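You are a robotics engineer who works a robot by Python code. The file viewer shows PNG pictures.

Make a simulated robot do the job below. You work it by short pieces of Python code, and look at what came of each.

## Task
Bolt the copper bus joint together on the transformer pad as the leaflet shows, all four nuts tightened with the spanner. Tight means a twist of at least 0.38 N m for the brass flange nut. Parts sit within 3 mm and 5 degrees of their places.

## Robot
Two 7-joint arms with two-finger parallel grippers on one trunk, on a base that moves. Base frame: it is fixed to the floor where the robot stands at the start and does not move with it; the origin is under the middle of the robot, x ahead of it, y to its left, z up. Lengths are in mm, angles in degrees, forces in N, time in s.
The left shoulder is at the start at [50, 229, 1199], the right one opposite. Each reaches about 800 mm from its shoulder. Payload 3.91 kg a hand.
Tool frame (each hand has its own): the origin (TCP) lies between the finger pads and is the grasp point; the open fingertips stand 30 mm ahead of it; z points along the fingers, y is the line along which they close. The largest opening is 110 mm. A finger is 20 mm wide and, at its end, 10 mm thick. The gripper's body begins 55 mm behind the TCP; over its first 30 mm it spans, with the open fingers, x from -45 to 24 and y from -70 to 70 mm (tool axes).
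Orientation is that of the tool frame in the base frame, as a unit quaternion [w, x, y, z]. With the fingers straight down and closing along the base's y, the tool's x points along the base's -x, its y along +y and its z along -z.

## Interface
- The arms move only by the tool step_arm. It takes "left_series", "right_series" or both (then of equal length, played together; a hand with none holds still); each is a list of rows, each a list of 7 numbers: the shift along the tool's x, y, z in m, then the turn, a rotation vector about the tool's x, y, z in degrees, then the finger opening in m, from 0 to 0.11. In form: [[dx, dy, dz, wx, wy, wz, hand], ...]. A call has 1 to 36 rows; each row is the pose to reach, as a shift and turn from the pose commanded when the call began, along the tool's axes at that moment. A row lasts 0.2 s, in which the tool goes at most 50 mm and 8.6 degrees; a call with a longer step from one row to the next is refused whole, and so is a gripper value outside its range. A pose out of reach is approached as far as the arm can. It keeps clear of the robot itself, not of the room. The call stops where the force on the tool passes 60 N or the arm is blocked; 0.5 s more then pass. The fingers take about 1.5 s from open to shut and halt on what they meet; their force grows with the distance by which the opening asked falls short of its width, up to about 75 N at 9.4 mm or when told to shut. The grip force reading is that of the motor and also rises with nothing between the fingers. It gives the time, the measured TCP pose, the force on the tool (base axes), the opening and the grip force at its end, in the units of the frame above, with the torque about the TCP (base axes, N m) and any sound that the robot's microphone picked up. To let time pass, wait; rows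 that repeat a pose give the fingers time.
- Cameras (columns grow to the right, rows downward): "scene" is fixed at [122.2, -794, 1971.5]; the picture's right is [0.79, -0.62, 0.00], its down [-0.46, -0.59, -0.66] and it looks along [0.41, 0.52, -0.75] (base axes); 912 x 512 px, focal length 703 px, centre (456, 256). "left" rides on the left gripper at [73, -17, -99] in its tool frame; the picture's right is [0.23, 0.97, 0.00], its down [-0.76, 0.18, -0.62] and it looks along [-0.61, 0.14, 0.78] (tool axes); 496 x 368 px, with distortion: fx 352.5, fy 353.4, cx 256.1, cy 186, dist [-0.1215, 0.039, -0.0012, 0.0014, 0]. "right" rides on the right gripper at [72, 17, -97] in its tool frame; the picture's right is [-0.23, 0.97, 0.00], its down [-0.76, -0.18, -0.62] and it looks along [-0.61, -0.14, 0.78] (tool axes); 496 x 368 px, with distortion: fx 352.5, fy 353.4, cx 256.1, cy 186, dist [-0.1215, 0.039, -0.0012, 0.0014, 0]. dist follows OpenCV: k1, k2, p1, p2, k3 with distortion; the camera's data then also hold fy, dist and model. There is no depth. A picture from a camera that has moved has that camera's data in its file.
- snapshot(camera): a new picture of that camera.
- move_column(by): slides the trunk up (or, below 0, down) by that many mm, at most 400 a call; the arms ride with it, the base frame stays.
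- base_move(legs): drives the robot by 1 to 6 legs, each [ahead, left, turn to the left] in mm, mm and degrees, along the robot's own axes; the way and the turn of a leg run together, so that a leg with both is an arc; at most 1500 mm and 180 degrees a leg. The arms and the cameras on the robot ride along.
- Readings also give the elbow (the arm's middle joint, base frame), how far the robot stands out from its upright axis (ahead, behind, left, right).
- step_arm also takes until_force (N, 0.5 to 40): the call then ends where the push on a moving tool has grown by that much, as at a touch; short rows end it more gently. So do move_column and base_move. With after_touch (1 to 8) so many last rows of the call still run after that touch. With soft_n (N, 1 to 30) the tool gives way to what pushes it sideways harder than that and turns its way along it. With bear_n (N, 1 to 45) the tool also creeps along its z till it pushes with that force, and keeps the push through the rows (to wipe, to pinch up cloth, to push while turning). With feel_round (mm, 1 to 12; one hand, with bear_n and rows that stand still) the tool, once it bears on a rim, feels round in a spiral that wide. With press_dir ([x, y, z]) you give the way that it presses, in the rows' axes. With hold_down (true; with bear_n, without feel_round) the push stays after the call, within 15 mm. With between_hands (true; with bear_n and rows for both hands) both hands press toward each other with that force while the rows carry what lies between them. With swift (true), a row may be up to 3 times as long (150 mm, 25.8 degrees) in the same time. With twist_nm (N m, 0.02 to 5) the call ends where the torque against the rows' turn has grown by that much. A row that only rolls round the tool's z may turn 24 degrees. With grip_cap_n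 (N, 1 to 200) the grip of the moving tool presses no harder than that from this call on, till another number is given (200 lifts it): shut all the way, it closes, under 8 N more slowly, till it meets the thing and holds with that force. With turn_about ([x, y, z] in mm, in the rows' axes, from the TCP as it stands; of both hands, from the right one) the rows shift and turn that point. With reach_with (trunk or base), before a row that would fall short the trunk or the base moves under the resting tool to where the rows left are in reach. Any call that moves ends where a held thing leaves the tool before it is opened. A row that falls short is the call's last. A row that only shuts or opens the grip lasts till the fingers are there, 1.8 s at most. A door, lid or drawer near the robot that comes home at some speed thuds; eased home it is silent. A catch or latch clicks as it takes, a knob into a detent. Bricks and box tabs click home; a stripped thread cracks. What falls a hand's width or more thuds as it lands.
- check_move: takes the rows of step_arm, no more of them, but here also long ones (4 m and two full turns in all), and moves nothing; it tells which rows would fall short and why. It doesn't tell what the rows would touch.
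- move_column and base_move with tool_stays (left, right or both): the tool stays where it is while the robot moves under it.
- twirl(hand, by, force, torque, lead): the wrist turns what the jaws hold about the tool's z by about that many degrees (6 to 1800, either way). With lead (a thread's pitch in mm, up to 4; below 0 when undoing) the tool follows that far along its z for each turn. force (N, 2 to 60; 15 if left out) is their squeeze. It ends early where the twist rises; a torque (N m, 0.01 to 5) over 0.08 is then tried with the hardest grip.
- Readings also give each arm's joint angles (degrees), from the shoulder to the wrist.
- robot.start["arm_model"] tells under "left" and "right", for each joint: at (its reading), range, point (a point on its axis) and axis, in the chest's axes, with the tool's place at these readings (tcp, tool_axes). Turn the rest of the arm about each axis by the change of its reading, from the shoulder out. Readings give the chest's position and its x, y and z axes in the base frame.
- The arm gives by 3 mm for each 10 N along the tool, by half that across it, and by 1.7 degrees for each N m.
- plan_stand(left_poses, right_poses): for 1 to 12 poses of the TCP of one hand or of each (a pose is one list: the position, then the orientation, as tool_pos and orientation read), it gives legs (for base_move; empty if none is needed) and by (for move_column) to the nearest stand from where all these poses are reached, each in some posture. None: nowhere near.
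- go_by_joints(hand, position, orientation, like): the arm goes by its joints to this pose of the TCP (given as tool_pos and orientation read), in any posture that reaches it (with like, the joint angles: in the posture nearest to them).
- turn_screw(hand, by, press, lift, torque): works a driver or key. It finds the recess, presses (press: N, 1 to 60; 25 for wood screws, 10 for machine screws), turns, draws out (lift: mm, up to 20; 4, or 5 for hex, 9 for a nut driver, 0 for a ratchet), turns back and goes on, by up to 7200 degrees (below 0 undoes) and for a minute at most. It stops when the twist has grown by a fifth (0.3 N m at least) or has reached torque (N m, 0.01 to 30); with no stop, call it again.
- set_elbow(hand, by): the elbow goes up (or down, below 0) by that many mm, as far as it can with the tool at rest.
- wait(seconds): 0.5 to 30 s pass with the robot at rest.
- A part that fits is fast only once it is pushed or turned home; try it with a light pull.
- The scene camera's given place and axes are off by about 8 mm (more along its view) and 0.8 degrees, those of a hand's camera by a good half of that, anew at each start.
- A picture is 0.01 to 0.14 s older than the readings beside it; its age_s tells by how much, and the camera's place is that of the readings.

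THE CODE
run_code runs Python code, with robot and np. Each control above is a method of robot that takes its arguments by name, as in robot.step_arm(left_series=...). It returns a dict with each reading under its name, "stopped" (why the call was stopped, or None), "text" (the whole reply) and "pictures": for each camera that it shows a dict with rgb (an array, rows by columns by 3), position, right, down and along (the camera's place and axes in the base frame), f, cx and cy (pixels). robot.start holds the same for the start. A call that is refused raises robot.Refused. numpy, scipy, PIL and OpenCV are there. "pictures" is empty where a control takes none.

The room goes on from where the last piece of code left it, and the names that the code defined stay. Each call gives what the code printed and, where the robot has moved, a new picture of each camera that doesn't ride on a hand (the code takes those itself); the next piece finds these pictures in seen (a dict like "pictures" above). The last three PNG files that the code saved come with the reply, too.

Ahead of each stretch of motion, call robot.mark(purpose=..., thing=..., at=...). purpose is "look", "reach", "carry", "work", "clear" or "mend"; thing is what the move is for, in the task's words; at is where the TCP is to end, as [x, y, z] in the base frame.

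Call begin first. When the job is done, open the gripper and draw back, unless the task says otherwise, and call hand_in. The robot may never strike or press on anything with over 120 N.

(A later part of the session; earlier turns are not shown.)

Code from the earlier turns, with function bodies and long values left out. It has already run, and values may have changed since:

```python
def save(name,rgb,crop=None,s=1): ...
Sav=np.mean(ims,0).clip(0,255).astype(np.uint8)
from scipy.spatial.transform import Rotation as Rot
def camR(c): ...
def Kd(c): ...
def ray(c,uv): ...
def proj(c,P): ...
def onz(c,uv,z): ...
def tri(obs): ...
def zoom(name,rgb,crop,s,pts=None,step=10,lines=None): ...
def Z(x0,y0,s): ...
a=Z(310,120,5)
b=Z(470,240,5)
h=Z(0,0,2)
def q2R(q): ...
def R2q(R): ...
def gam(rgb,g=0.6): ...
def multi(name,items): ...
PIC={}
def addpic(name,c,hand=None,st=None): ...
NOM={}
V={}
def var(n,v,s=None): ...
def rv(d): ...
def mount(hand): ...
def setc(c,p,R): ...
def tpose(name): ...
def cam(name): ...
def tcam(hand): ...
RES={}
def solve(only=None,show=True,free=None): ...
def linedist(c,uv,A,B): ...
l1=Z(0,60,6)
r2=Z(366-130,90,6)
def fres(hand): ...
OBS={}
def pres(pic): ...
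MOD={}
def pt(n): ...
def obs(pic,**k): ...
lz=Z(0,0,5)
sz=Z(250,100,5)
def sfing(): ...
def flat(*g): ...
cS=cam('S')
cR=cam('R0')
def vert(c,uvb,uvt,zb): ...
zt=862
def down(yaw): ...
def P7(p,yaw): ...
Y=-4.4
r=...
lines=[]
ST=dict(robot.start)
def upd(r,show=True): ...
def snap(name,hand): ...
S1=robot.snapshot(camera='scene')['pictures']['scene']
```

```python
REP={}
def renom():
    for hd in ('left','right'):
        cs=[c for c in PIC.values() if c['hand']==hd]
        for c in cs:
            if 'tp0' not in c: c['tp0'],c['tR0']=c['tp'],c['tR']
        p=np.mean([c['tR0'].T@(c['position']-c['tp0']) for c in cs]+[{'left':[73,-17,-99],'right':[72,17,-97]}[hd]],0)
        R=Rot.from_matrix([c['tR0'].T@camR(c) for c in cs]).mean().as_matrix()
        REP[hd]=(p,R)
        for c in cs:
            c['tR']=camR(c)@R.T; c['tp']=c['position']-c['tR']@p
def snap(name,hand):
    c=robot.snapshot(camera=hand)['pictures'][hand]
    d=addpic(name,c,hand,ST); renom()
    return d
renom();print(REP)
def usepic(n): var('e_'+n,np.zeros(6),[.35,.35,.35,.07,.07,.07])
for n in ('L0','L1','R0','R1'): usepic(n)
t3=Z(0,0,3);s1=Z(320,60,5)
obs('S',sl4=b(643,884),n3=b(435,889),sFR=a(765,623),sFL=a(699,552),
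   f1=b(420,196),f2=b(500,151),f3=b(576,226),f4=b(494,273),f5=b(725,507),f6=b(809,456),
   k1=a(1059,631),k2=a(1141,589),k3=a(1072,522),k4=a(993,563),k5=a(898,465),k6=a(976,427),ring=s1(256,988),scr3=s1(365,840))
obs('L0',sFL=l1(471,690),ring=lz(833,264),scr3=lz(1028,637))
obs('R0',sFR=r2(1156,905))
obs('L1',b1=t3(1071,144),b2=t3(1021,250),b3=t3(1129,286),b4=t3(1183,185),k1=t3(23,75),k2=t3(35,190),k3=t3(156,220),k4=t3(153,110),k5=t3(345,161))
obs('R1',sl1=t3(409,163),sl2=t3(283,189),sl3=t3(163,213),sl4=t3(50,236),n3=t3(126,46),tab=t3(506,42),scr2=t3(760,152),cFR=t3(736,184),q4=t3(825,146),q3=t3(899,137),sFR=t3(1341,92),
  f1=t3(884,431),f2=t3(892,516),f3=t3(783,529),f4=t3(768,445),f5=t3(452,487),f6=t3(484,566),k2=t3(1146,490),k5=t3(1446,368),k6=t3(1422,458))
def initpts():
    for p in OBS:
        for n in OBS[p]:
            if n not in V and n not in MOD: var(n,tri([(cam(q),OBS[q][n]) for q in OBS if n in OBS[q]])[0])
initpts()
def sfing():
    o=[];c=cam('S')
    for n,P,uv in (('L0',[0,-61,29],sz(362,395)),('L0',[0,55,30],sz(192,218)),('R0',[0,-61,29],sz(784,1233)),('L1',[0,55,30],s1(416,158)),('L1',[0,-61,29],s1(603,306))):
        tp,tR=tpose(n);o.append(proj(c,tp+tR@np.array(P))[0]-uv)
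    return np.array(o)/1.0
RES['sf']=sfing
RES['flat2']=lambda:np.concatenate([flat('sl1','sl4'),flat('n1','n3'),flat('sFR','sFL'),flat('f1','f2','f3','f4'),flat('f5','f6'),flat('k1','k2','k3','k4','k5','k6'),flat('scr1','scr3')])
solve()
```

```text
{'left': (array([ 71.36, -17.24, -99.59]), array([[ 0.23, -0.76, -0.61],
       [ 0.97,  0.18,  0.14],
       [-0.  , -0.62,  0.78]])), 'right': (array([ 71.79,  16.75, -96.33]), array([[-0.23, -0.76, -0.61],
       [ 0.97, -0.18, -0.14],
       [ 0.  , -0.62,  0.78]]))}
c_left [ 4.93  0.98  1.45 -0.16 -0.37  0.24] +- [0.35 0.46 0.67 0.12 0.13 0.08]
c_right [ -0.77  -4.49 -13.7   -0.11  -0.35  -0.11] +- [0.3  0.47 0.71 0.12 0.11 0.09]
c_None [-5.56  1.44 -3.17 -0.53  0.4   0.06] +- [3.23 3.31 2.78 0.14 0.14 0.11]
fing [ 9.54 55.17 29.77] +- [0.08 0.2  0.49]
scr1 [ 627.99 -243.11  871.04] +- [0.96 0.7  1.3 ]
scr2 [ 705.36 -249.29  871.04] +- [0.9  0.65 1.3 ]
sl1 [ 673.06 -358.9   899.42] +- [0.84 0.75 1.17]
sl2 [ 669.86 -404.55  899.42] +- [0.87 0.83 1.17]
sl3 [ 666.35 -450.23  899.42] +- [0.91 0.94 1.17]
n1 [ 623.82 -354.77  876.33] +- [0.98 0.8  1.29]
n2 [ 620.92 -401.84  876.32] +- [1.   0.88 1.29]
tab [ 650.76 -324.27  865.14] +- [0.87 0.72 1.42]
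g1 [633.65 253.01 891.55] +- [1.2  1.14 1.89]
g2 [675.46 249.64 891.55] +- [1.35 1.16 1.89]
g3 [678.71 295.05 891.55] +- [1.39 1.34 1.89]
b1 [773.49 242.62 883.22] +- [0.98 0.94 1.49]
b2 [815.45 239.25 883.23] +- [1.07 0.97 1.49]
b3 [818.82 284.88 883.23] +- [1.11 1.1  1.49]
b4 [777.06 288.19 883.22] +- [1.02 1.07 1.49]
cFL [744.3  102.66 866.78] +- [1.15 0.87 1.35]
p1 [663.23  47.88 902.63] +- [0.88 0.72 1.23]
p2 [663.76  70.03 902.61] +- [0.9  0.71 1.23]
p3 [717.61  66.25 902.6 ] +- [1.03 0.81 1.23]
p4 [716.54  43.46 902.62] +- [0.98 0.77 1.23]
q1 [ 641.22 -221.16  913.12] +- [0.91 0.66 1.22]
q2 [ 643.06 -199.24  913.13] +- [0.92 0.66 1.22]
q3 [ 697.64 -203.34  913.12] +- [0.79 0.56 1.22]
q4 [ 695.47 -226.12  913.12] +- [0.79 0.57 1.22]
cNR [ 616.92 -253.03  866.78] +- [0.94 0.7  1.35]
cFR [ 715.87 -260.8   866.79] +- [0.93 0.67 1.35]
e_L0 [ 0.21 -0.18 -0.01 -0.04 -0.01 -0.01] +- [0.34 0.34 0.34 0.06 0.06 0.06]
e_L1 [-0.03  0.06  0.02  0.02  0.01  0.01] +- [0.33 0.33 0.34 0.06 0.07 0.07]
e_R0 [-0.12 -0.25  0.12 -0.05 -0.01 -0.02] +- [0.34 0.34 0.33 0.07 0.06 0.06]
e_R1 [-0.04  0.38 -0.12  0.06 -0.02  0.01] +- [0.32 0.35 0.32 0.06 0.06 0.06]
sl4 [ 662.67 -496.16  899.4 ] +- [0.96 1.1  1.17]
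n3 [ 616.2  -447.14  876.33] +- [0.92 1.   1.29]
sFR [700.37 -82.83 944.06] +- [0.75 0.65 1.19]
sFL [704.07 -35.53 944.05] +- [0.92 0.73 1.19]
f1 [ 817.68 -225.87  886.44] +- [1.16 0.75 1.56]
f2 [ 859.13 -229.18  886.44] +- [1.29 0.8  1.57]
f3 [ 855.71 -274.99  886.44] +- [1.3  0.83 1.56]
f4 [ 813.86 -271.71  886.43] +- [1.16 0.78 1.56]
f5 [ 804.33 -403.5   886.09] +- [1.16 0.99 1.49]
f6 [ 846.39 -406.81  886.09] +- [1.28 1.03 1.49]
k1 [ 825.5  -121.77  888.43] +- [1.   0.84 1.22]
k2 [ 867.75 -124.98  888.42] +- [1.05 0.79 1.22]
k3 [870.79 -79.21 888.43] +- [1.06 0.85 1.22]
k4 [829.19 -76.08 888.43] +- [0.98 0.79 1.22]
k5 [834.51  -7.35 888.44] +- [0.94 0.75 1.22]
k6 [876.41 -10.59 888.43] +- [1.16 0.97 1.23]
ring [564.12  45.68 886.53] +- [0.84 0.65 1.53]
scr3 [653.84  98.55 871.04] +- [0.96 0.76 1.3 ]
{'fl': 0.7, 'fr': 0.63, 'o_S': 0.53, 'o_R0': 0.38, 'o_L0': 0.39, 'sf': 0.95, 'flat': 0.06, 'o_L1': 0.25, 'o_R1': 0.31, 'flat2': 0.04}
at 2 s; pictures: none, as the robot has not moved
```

```python
from scipy.ndimage import gaussian_filter1d
def here(hand):
    c=robot.snapshot(camera=hand)['pictures'][hand];p,R=REP[hand]
    tR=camR(c)@R.T;return c['position']-tR@p,tR
def yawof(R): return np.degrees(np.arctan2(-R[1,0],-R[0,0]))
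WID={'left':110.,'right':110.}
def curve(P,rad):
    # polyline with rounded corners, dense
    P=[np.array(p,float) for p in P];out=[P[0]]
    for i in range(1,len(P)-1):
        A,B,C=P[i-1],P[i],P[i+1];r=rad[i-1] if np.ndim(rad) else rad
        la,lc=np.linalg.norm(A-B),np.linalg.norm(C-B)
        ra=min(r,la*(1 if i==1 else .5));rc=min(r,lc*(1 if i==len(P)-2 else .5))
        a_=B+(A-B)/la*ra;c_=B+(C-B)/lc*rc
        for t in np.linspace(0,1,20): out.append((1-t)**2*a_+2*t*(1-t)*B+t*t*c_)
    out.append(P[-1]);out=np.array(out)
    s=np.r_[0,np.cumsum(np.linalg.norm(np.diff(out,axis=0),axis=1)+1e-9)]
    return out,s
def ease(n,k=0.3):
    t=(np.arange(n)+.5)/n;v=np.minimum(1,np.minimum(t,1-t)/k);v=np.sin(v*np.pi/2);return np.cumsum(v)/v.sum()
def ramp(u,ab): return np.clip((u-ab[0])/(ab[1]-ab[0]),0,1)
def mkrows(hand,pts,R=None,w=None,rad=40,v=42,n=None,rspan=(0,1),wspan=(0,1),start=None,wv=8.0):
    p0,R0_=start or here(hand)
    out,s=curve([p0]+list(pts),rad)
    rvv=np.zeros(3) if R is None else np.degrees(Rot.from_matrix(R0_.T@R).as_rotvec())
    w0=WID[hand];w=w0 if w is None else w
    for m in ([n] if n else range(1,37)):
        u=ease(m);du=np.diff(np.r_[0,u]);dr=np.diff(np.r_[0,ramp(u,rspan)])
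        if du.max()*s[-1]<=v and dr.max()*np.linalg.norm(rvv)<=wv and m>=min(5,1+s[-1]/8):break
    rows=[]
    for ui in u:
        p=np.array([np.interp(ui*s[-1],s,out[:,k]) for k in range(3)])
        rows.append([*(R0_.T@(p-p0)/1000),*(rvv*ramp(ui,rspan)),(w0+(w-w0)*ramp(ui,wspan))/1000])
    return [[float(x) for x in r] for r in rows]
def brief(r,hands):
    print('t',r['t'],'stopped',r['stopped'],[l for l in r['text'].split('\n') if not l.startswith(('left_','right_','t:','trunk','robot x','stands','chest'))])
    for hd in hands:
        p,R=here(hd)
        print(' ',hd,p,'yaw %.2f'%yawof(R),'tilt',np.degrees(R[:2,2]),'read',r[hd+'_tool_pos'],'F',r[hd+'_force'],'T',r[hd+'_ft_torque'],'w',r[hd+'_width'],'g',r[hd+'_finger_force'],'q',r[hd+'_joint angles'])
def play(left=None,right=None,**k):
    kw=dict(k)
    if left: kw['left_series']=left
    if right: kw['right_series']=right
    r=upd(robot.step_arm(**kw),False)
    if left: WID['left']=left[-1][6]*1000
    if right: WID['right']=right[-1][6]*1000
    brief(r,[hd for hd,x in (('left',left),('right',right)) if x]);return r
def go(hand,pts,R=None,w=None,opts={},**k):
    return play(**{hand:mkrows(hand,pts,R,w,**k)},**opts)
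Y=-4.45
rl=mkrows('left',[[790,255,1050],[796,263.7,965]],down(Y+90),105,rad=80)
rr=mkrows('right',[[673,-350,1030],[673,-359,955]],down(Y),32,n=len(rl),rad=80)
print(len(rl),robot.check_move(left_series=rl,right_series=rr)['text'])
robot.mark(purpose='reach',thing='first sleeve',at=[673,-359,955])
play(rl,rr)
def look(n,hd,crop=(0,0,496,300),s=3,pts=None,lines=None,step=20,g=None):
    c=snap(n,hd);usepic(n)
    zoom(n+'.png',c['rgb'] if g is None else gam(c['rgb'],g),crop,s,pts=proj(cam(n),[pt(k) for k in OBS['S']] if pts is None else pts),lines=None if lines is None else [proj(cam(n),l) for l in lines],step=step)
look('L2','left');look('R2','right')
```

```text
14 every row is in reach
t 5.4 stopped None ["left joints allow a turn about the tool's z of: [110.0, -230.0]", "right joints allow a turn about the tool's z of: [310.0, -30.0]"]
  left [797.28 260.42 964.76] yaw 85.56 tilt [-0.14  0.02] read [795.8, 264.4, 966.0] F [0.5, -0.1, 0.2] T [0.0, -0.04, 0.02] w 107.1 g 0.1 q [96.1, 42.1, -107.9, 80.6, -83.0, 77.3, -57.5]
  right [ 675.01 -357.69  954.51] yaw -4.45 tilt [-0.15 -0.07] read [675.9, -358.5, 955.7] F [0.5, 0.2, 0.6] T [0.02, -0.02, -0.01] w 32.9 g 0.1 q [74.2, 72.2, -81.6, 108.0, -96.5, 85.3, -139.7]
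at 5 s; pictures: scene, L2.png, R2.png
```

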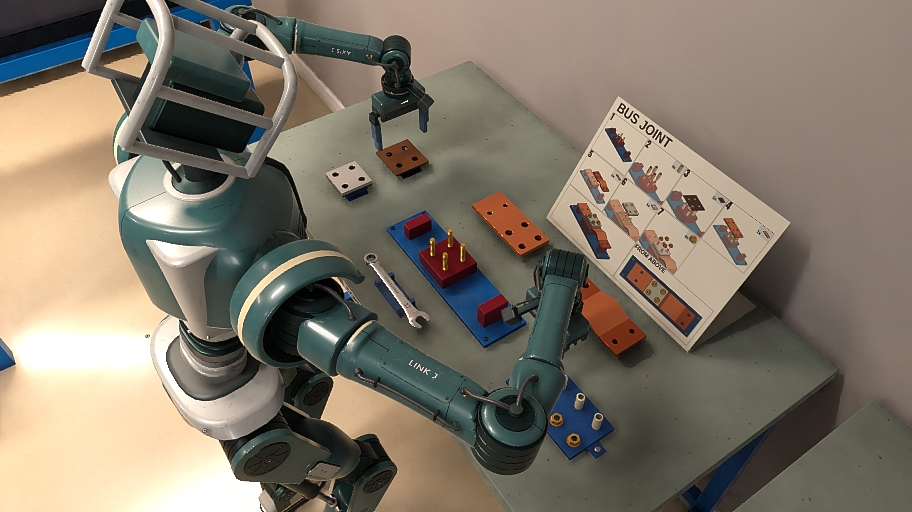

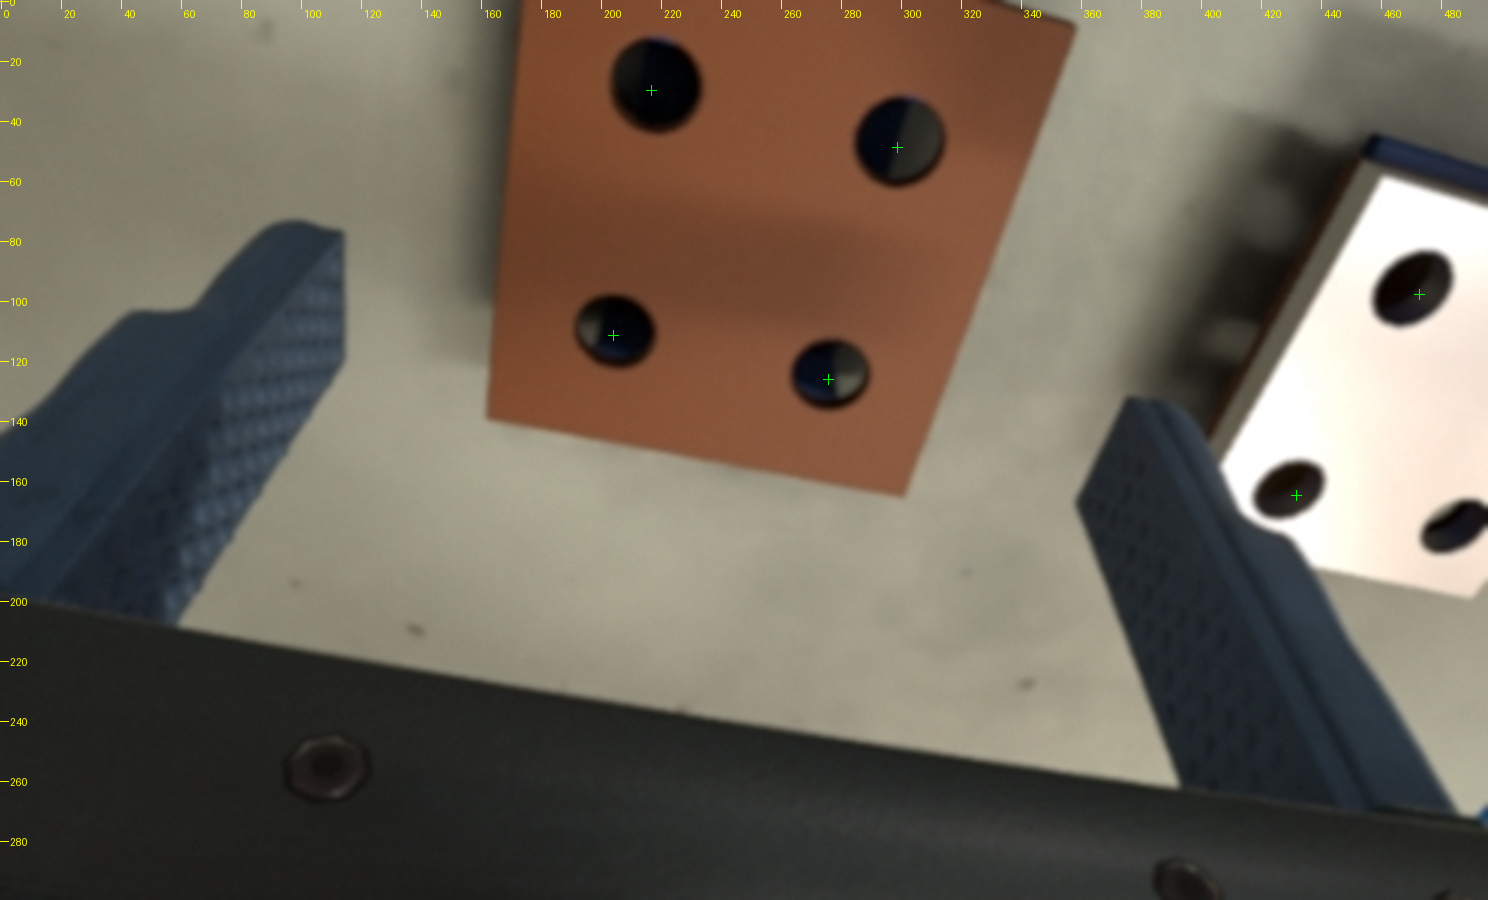

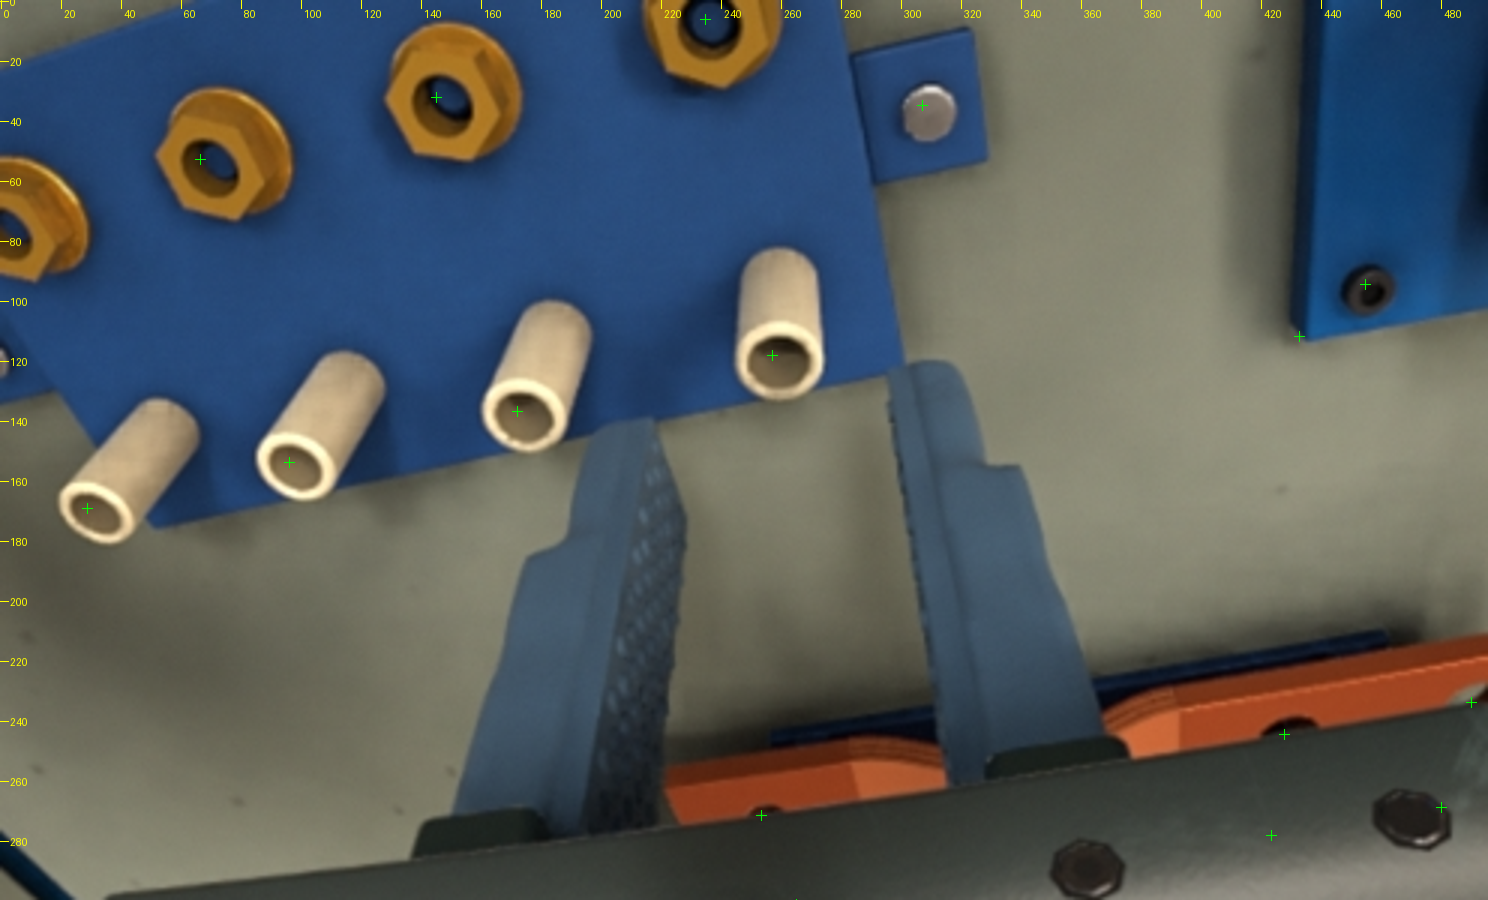

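```python
def renom():
    for hd in ('left','right'):
        cs=[c for c in PIC.values() if c['hand']==hd]
        for c in cs:
            if 'tp0' not in c: c['tp0'],c['tR0']=c['tp'],c['tR']
        p=np.array({'left':[73,-17,-99],'right':[72,17,-97]}[hd],float)
        R=REP[hd][1]
        REP[hd]=(p,R)
        for c in cs:
            c['tR']=camR(c)@R.T; c['tp']=c['position']-c['tR']@p
renom()
for n,c in PIC.items():
    if c['hand']: print(n,c['tp'],c['tp0']-c['tp'],np.degrees(Rot.from_matrix(c['tR0']@c['tR'].T).as_rotvec()))
obs('L2',b2=t3(656,85),b1=t3(899,141),b3=t3(615,331),b4=t3(830,374),g2=t3(1412,288),g3=t3(1289,489))
obs('R2',sl1=t3(779,361),sl2=t3(524,416),sl3=t3(296,467),sl4=t3(97,512),n2=t3(442,106),n3=t3(210,168),tab=t3(929,116),scr2=t3(1370,293),cFR=t3(1307,341))
def usepic(n): var('e_'+n,np.zeros(6),[.6,.6,.6,.1,.1,.1])
for n in PIC:
    if n!='S':usepic(n)
solve()
```

```text
L0 [ 498.34  124.56 1161.03] [-2.54 -0.46 -0.03] [-0.03 -0.02 -0.09]
R0 [ 418.39 -237.21 1136.57] [-1.09  0.51  1.83] [-0.05 -0.01 -0.01]
L1 [ 758.05  125.17 1160.71] [-2.15  1.03 -1.61] [ 0.02 -0.1  -0.  ]
R1 [ 677.78 -236.61 1137.27] [0.52 0.21 0.23] [ 0.08 -0.04 -0.06]
L2 [797.58 261.92 965.28] [-1.78  2.48  0.72] [-0.12  0.02  0.09]
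R2 [ 675.17 -357.94  953.81] [ 0.73 -0.56  1.89] [-0.02  0.05  0.06]
c_left [ 4.84  1.17  1.45 -0.09 -0.33  0.25] +- [0.32 0.44 0.65 0.11 0.12 0.08]
c_right [ -0.89  -4.65 -13.66  -0.21  -0.31  -0.13] +- [0.29 0.47 0.68 0.12 0.1  0.08]
c_None [-4.64  1.88 -1.95 -0.5   0.39  0.03] +- [2.98 3.26 2.53 0.14 0.12 0.1 ]
fing [ 9.53 55.14 29.67] +- [0.08 0.19 0.5 ]
scr1 [ 628.98 -243.03  870.69] +- [0.84 0.64 1.12]
scr2 [ 706.71 -249.15  870.69] +- [0.73 0.52 1.12]
sl1 [ 674.17 -358.71  898.63] +- [0.7  0.55 1.08]
sl2 [ 670.93 -404.42  898.63] +- [0.72 0.64 1.08]
sl3 [ 667.53 -450.1   898.64] +- [0.76 0.76 1.08]
n1 [ 624.97 -354.69  875.81] +- [0.88 0.71 1.16]
n2 [ 622.3  -401.99  875.81] +- [0.7  0.66 1.17]
tab [ 652.39 -324.19  864.43] +- [0.71 0.53 1.29]
g1 [635.07 253.47 890.35] +- [0.77 0.74 1.03]
g2 [676.88 250.04 890.35] +- [0.66 0.57 1.03]
g3 [680.35 295.67 890.34] +- [0.66 0.66 1.03]
b1 [774.08 242.46 883.17] +- [0.56 0.63 1.27]
b2 [815.68 239.19 883.19] +- [0.59 0.66 1.27]
b3 [819.33 284.86 883.18] +- [0.61 0.81 1.27]
b4 [777.62 288.11 883.18] +- [0.57 0.78 1.27]
cFL [744.88 102.59 866.92] +- [0.99 0.75 1.16]
p1 [664.18  47.78 902.5 ] +- [0.79 0.66 1.14]
p2 [664.69  69.93 902.48] +- [0.81 0.65 1.14]
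p3 [718.47  66.21 902.47] +- [0.93 0.72 1.14]
p4 [717.41  43.43 902.49] +- [0.88 0.68 1.14]
q1 [ 642.22 -221.06  912.69] +- [0.86 0.62 1.15]
q2 [ 644.05 -199.13  912.69] +- [0.86 0.62 1.15]
q3 [ 698.64 -203.17  912.68] +- [0.72 0.51 1.15]
q4 [ 696.48 -225.94  912.68] +- [0.72 0.51 1.15]
cNR [ 617.61 -253.    866.91] +- [0.84 0.65 1.16]
cFR [ 716.52 -260.23  866.93] +- [0.77 0.53 1.15]
e_L0 [ 0.22 -0.35 -0.16 -0.04  0.   -0.02] +- [0.53 0.54 0.54 0.09 0.09 0.08]
e_L1 [-0.24 -0.04 -0.24  0.01  0.04  0.01] +- [0.49 0.5  0.55 0.08 0.09 0.09]
e_R0 [ 0.03 -0.31  0.17 -0.01 -0.02 -0.01] +- [0.51 0.53 0.53 0.08 0.09 0.08]
e_R1 [ 0.25  0.78 -0.29  0.08 -0.08 -0.01] +- [0.47 0.5  0.44 0.08 0.09 0.07]
sl4 [ 663.96 -495.67  898.6 ] +- [0.79 0.91 1.08]
n3 [ 617.77 -446.79  875.81] +- [0.73 0.8  1.17]
sFR [701.11 -82.8  943.83] +- [0.7  0.63 1.15]
sFL [705.11 -35.57 943.83] +- [0.87 0.66 1.15]
f1 [ 818.83 -225.57  885.97] +- [1.07 0.65 1.49]
f2 [ 860.33 -228.84  885.97] +- [1.19 0.69 1.49]
f3 [ 856.93 -274.66  885.97] +- [1.2  0.69 1.49]
f4 [ 815.03 -271.41  885.97] +- [1.07 0.66 1.49]
f5 [ 805.58 -403.17  885.62] +- [1.07 0.83 1.43]
f6 [ 847.68 -406.48  885.62] +- [1.18 0.86 1.43]
k1 [ 826.27 -121.82  888.55] +- [0.92 0.73 1.18]
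k2 [ 868.45 -124.86  888.55] +- [0.95 0.66 1.18]
k3 [871.47 -79.19 888.56] +- [0.95 0.74 1.18]
k4 [829.92 -76.14 888.55] +- [0.88 0.7  1.18]
k5 [835.15  -7.39 888.56] +- [0.81 0.66 1.18]
k6 [877.06 -10.53 888.55] +- [1.06 0.87 1.18]
ring [565.1   45.47 886.44] +- [0.78 0.63 1.49]
scr3 [654.83  98.48 870.69] +- [0.83 0.68 1.12]
e_L2 [ 0.1   0.26  0.33  0.01  0.01 -0.  ] +- [0.54 0.51 0.55 0.1  0.1  0.09]
e_R2 [-0.34 -0.28  0.19 -0.08  0.04  0.02] +- [0.48 0.48 0.46 0.1  0.1  0.08]
{'fl': 0.71, 'fr': 0.68, 'o_S': 0.54, 'o_R0': 0.41, 'o_L0': 0.43, 'sf': 0.93, 'flat': 0.07, 'o_L1': 0.19, 'o_R1': 0.39, 'flat2': 0.06, 'o_L2': 0.15, 'o_R2': 0.37}
at 5 s; pictures: none, as the robot has not moved
```

```python
robot.mark(purpose='reach',thing='first sleeve',at=[674,-359,914])
def grip(hand,pts,R,cap,w=None,**k):
    rows=mkrows(hand,pts,R,w,**k);rows.append(rows[-1][:6]+[0.0])
    return play(**{hand:rows},grip_cap_n=cap)
grip('right',[[674.5,-358.5,914.5]],down(Y),25,v=15)
def circ(C,r,R=np.eye(3),n=48,ph=0):
    t=np.linspace(0,2*np.pi,n+1)+np.radians(ph);return np.array(C)+np.stack([r*np.cos(t),r*np.sin(t),0*t],1)@R.T
look('R3','right',(190,80,330,240),7,step=10,lines=[circ(V['sl1'],7.5),circ(V['sl1'],5.5),circ(V['sl1']-[0,0,33],7.5)])
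```

```text
t 8.4 stopped None ["right joints allow a turn about the tool's z of: [310.0, -30.0]"]
  right [ 674.36 -359.03  915.45] yaw -4.47 tilt [0.12 0.26] read [672.7, -359.5, 915.1] F [0.6, -1.0, 0.3] T [0.01, -0.01, -0.01] w 13.7 g 20.1 q [69.7, 71.5, -83.4, 106.5, -99.5, 79.5, -140.0]
at 8 s; pictures: scene, R3.png
```

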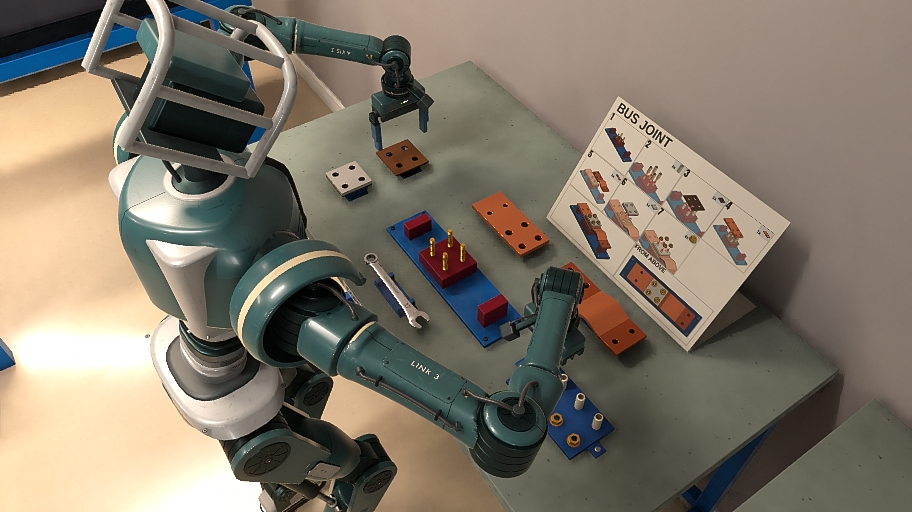

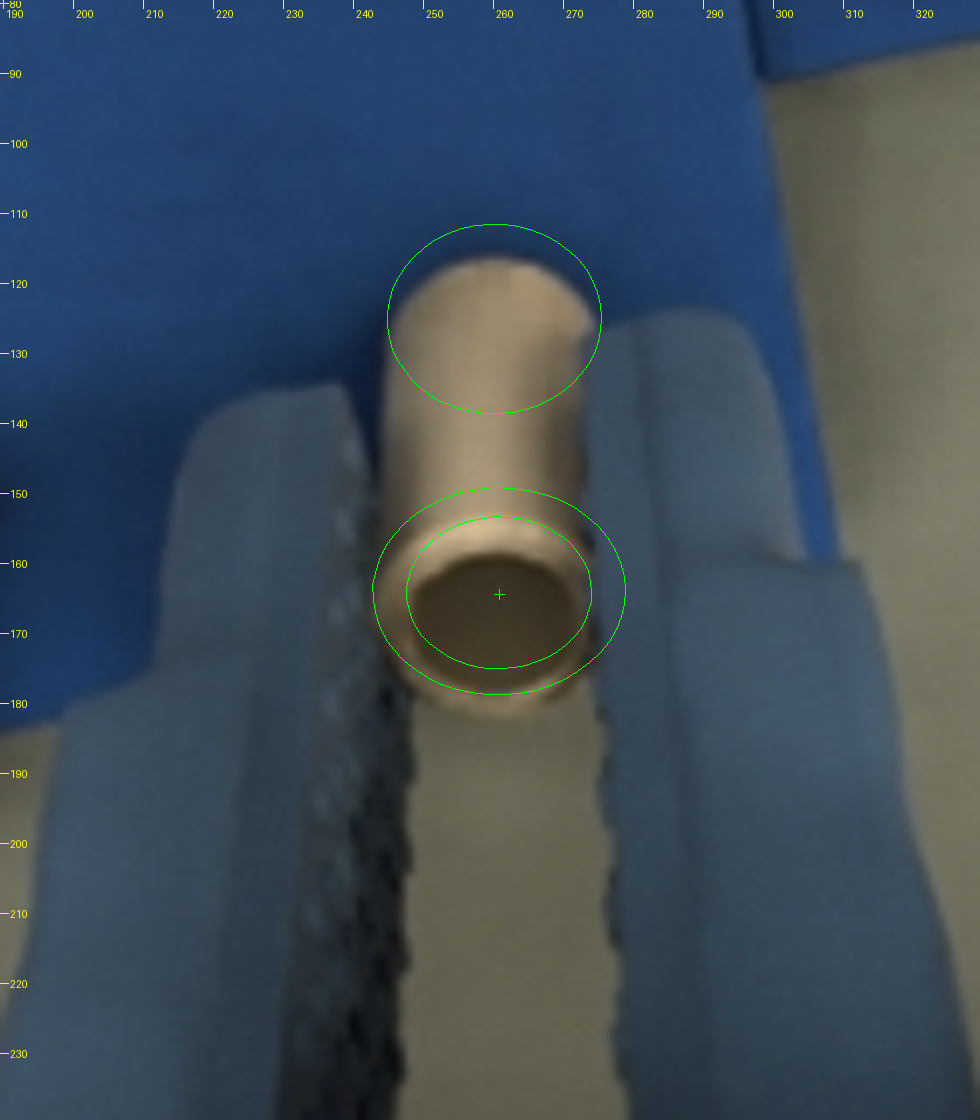

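```python
zoom('R3.png',PIC['R3']['rgb'],(0,0,496,300),3,pts=proj(cam('R3'),[pt(k) for k in OBS['S']]),step=20)
sense=here
def reading(hand):
    p,R=sense(hand);p2=np.array(ST[hand+'_tool_pos']);R2=q2R(ST[hand+'_orientation'])
    return (2*p+p2)/3,Rot.from_matrix([R,R,R2]).mean().as_matrix()
EST={'left':reading('left'),'right':(np.array([674.3,-358.8,915.]),rv([.1,-.05,0])@down(Y))}
def here(hand): return EST[hand]
def play(left=None,right=None,**k):
    kw=dict(k)
    if left: kw['left_series']=left
    if right: kw['right_series']=right
    r=upd(robot.step_arm(**kw),False)
    hs=[]
    for hd,rows in (('left',left),('right',right)):
        if not rows: continue
        hs.append(hd);WID[hd]=rows[-1][6]*1000
        p,R=EST[hd];m=reading(hd)
        if r['stopped'] or any(x in k for x in ('bear_n','soft_n')): EST[hd]=m
        else:
            ta=np.array(k.get('turn_about',[0,0,0]),float);R2=R@rv(rows[-1][3:6])
            p=p+R@(ta+np.array(rows[-1][:3])*1000)-R2@ta;R=R2
            d=m[0]-p;dr=np.degrees(Rot.from_matrix(m[1]@R.T).as_rotvec());print('  innov',d,dr)
            EST[hd]=(p+GAIN*d,rv(GAIN*dr)@R) if np.linalg.norm(d)<6 else m
    brief(r,hs);return r
GAIN=0.25
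robot.mark(purpose='carry',thing='first sleeve',at=[705,-36,1002])
go('right',[[674.3,-358.8,1020],[705,-35.6,1020],[704.5,-35.6,1002]],down(Y),rad=[65,25])
look('R4','right')
```

```text
innov [0.08 0.58 0.73] [ 0.22 -0.09 -0.08]
t 11.3 stopped None ["right joints allow a turn about the tool's z of: [270.0, -70.0]"]
  right [ 704.52  -35.45 1002.18] yaw -4.47 tilt [0.02 0.05] read [705.4, -36.2, 1003.6] F [-1.1, 0.2, 0.9] T [-0.02, -0.03, -0.02] w 13.6 g 21.9 q [83.5, 20.8, -82.9, 95.9, -95.5, 95.3, -100.9]
at 11 s; pictures: scene, R3.png, R4.png
```

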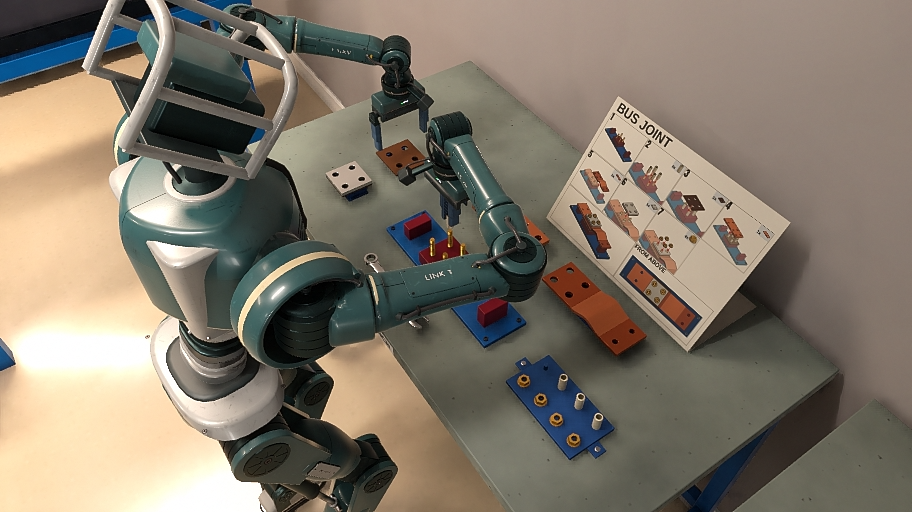

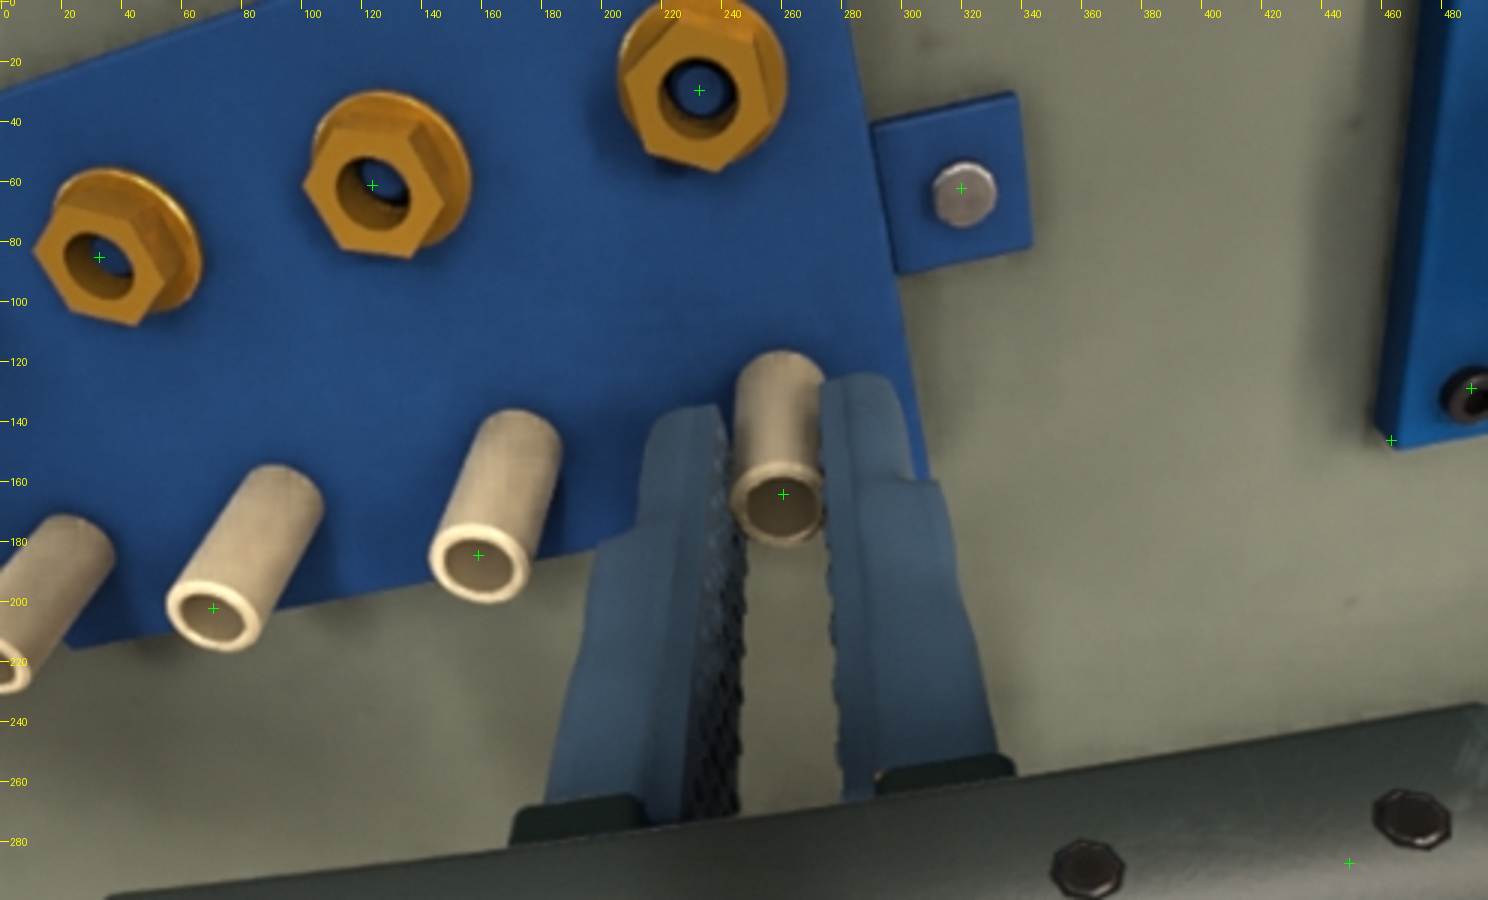

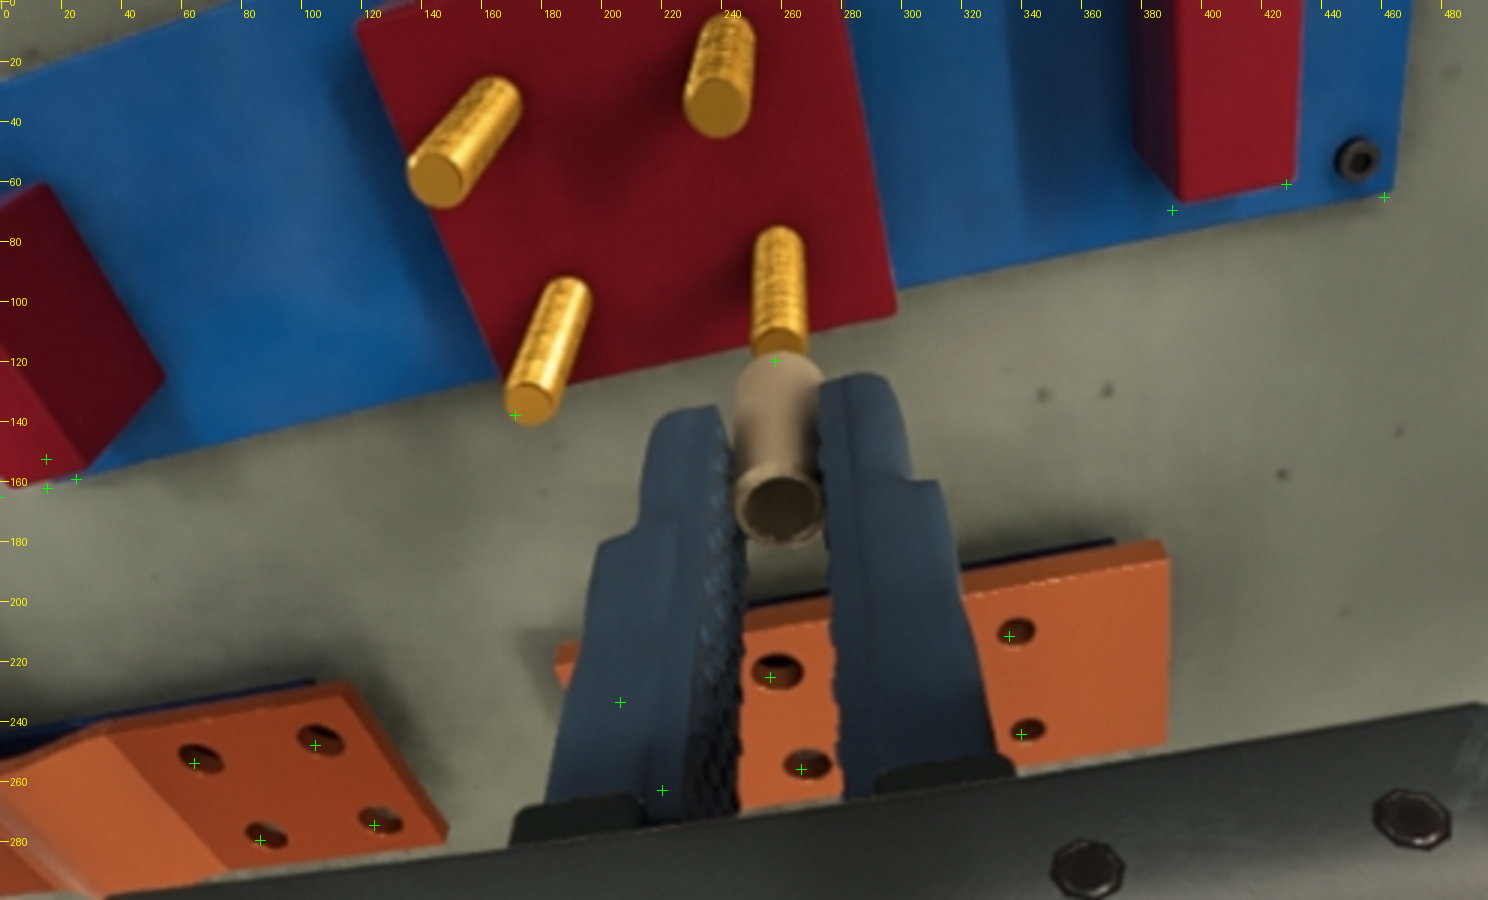

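```python
zoom('a.png',PIC['R4']['rgb'],(110,0,310,190),7)
Sx=robot.snapshot(camera='scene')['pictures']['scene']['rgb']
multi('b.png',[(Sx,(425,190,480,270),12),(Sav,(412,220,485,295),12)])
```

```text
at 11 s; pictures: a.png, b.png
```

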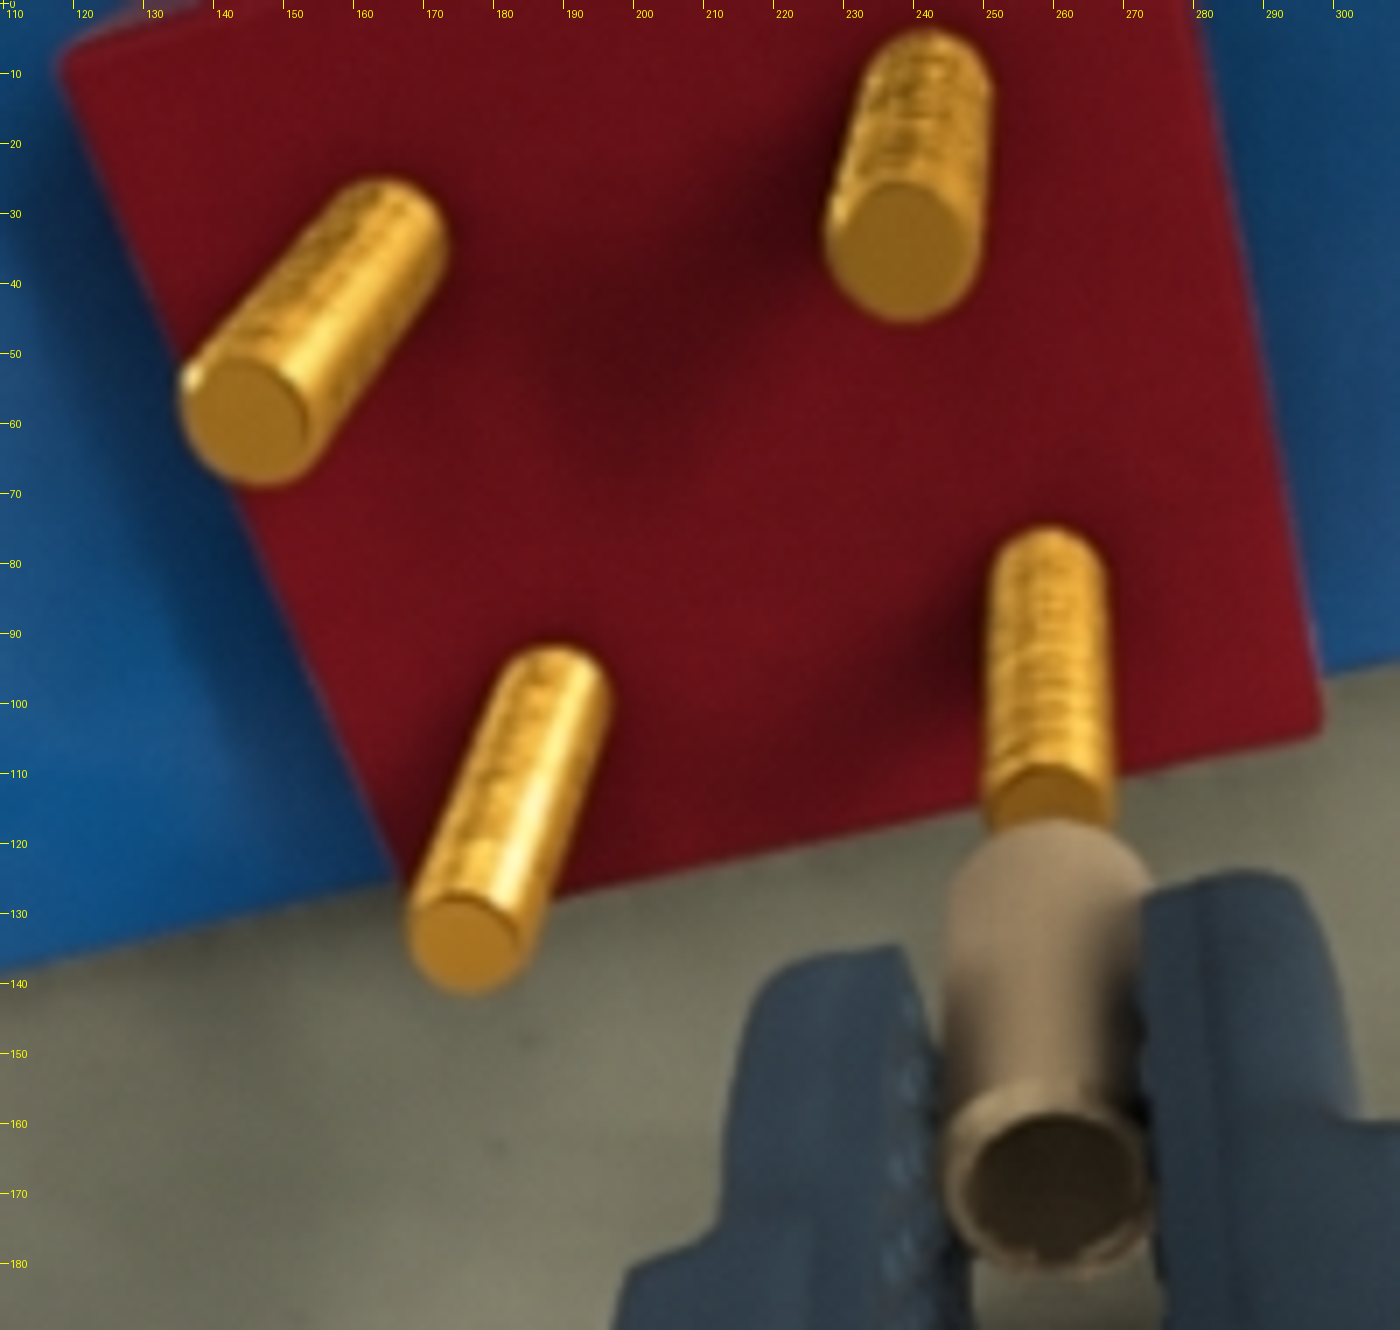

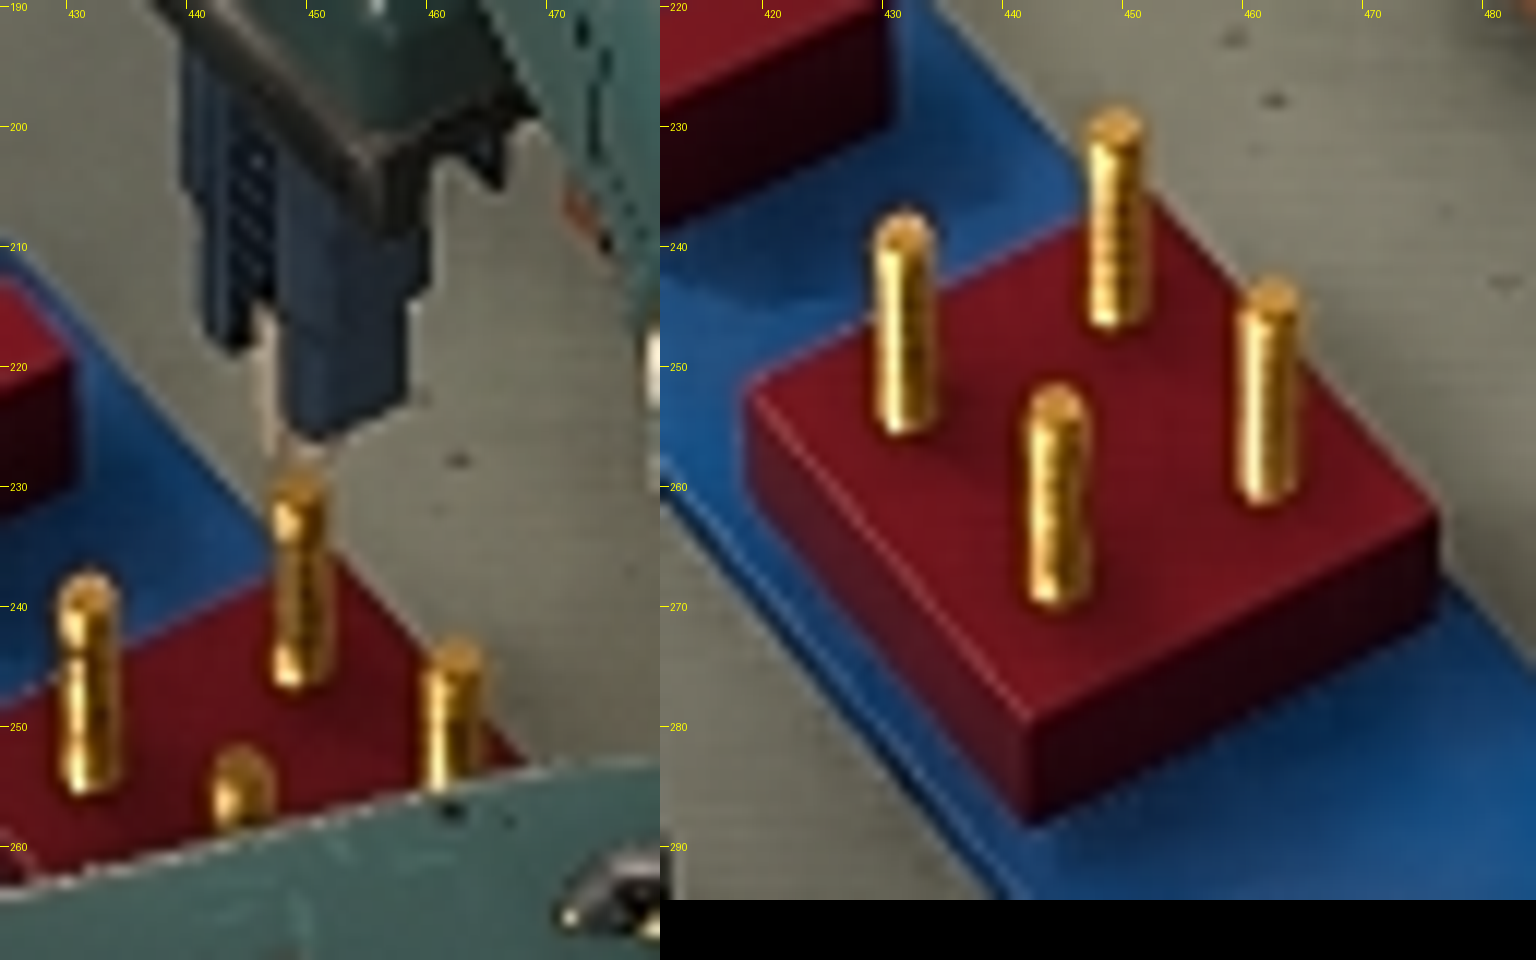

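```python
z7=Z(110,0,7);z12=Z(412-55,220,12)
var('pad',[682,-57,Y,943.8,896.5],[5,5,1,3,3]);var('pitch',[21,23],.15)
def padp(x,y,z): P=V['pad'];return np.array([P[0],P[1],z])+rv([0,0,P[2]])@np.array([x,y,0.])
SG={'FL':(1,1),'FR':(1,-1),'NL':(-1,1),'NR':(-1,-1)}
for k,(sx,sy) in SG.items():
    V.pop('s'+k,None)
    MOD['s'+k]=lambda sx=sx,sy=sy:padp(sx*V['pitch'][0],sy*V['pitch'][1],V['pad'][3])
    MOD['B'+k]=lambda sx=sx,sy=sy:padp(sx*V['pitch'][0],sy*V['pitch'][1],V['pad'][4])
obs('S',sFL=z12(1116,127),sFR=z12(1273,299),sNL=z12(904,229),sNR=z12(1056,402),scr4=a(568,461))
obs('R4',sFR=z7(466,945),sNR=z7(248,421),sNL=z7(901,253),sFL=z7(1049,816),BNR=z7(387,238),BNL=z7(928,92),BFR=z7(556,696),BFL=z7(1048,580),
    f1=t3(321,740),f2=t3(380,821),f3=t3(266,835),f4=t3(200,758),k4=t3(777,672),k3=t3(808,764),k5=t3(1016,631),k6=t3(1027,730),scr4=t3(1358,161),cFL=t3(1394,191),p4=t3(1180,204),p3=t3(1296,180))
obs('L0',scr4=lz(968,875))
obs('R3',sl2=t3(479,566),sl3=t3(213,617),n1=t3(697,100),n2=t3(373,194),n3=t3(99,266),tab=t3(965,196),cFR=t3(1396,451))
def usepic(n): var('e_'+n,np.zeros(6),[.8,.8,.8,.13,.13,.13])
for n in PIC:
    if n!='S':usepic(n)
initpts()
import time;t0=time.time();solve();print(time.time()-t0)
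for n in ('R2','R3','R4'):
    tp,tR=tpose(n);print(n,tp,yawof(tR),np.degrees(tR[:2,2]))
c=cam('R3');tp,tR=tpose('R3');top=onz(c,Z(190,80,7)(496,620),V['sl2'][2]);print('top',top,tR.T@(top-tp))
```

```text
Traceback (most recent call last):
  File "code6", line 45, in solve
    o=least_squares(f,x0,loss='soft_l1',f_scale=2.5,max_nfev=40);put(o.x)
  File "code6", line 44, in f
    return np.concatenate([np.ravel(RES[k]()) for k in keys]+[(V[n]-m)/s for n,(m,s) in PRI.items() if n in names])
                                    ~~~~~~^^
  File "code11", line 40, in <lambda>
    RES['flat2']=lambda:np.concatenate([flat('sl1','sl4'),flat('n1','n3'),flat('sFR','sFL'),flat('f1','f2','f3','f4'),flat('f5','f6'),flat('k1','k2','k3','k4','k5','k6'),flat('scr1','scr3')])
                                                                          ~~~~^^^^^^^^^^^^^
  File "code6", line 94, in flat
    z=np.array([V[n][2] for n in g]);return (z-z.mean())/0.1
                ~^^^
KeyError: 'sFR'
at 11 s; pictures: none, as the robot has not moved
```

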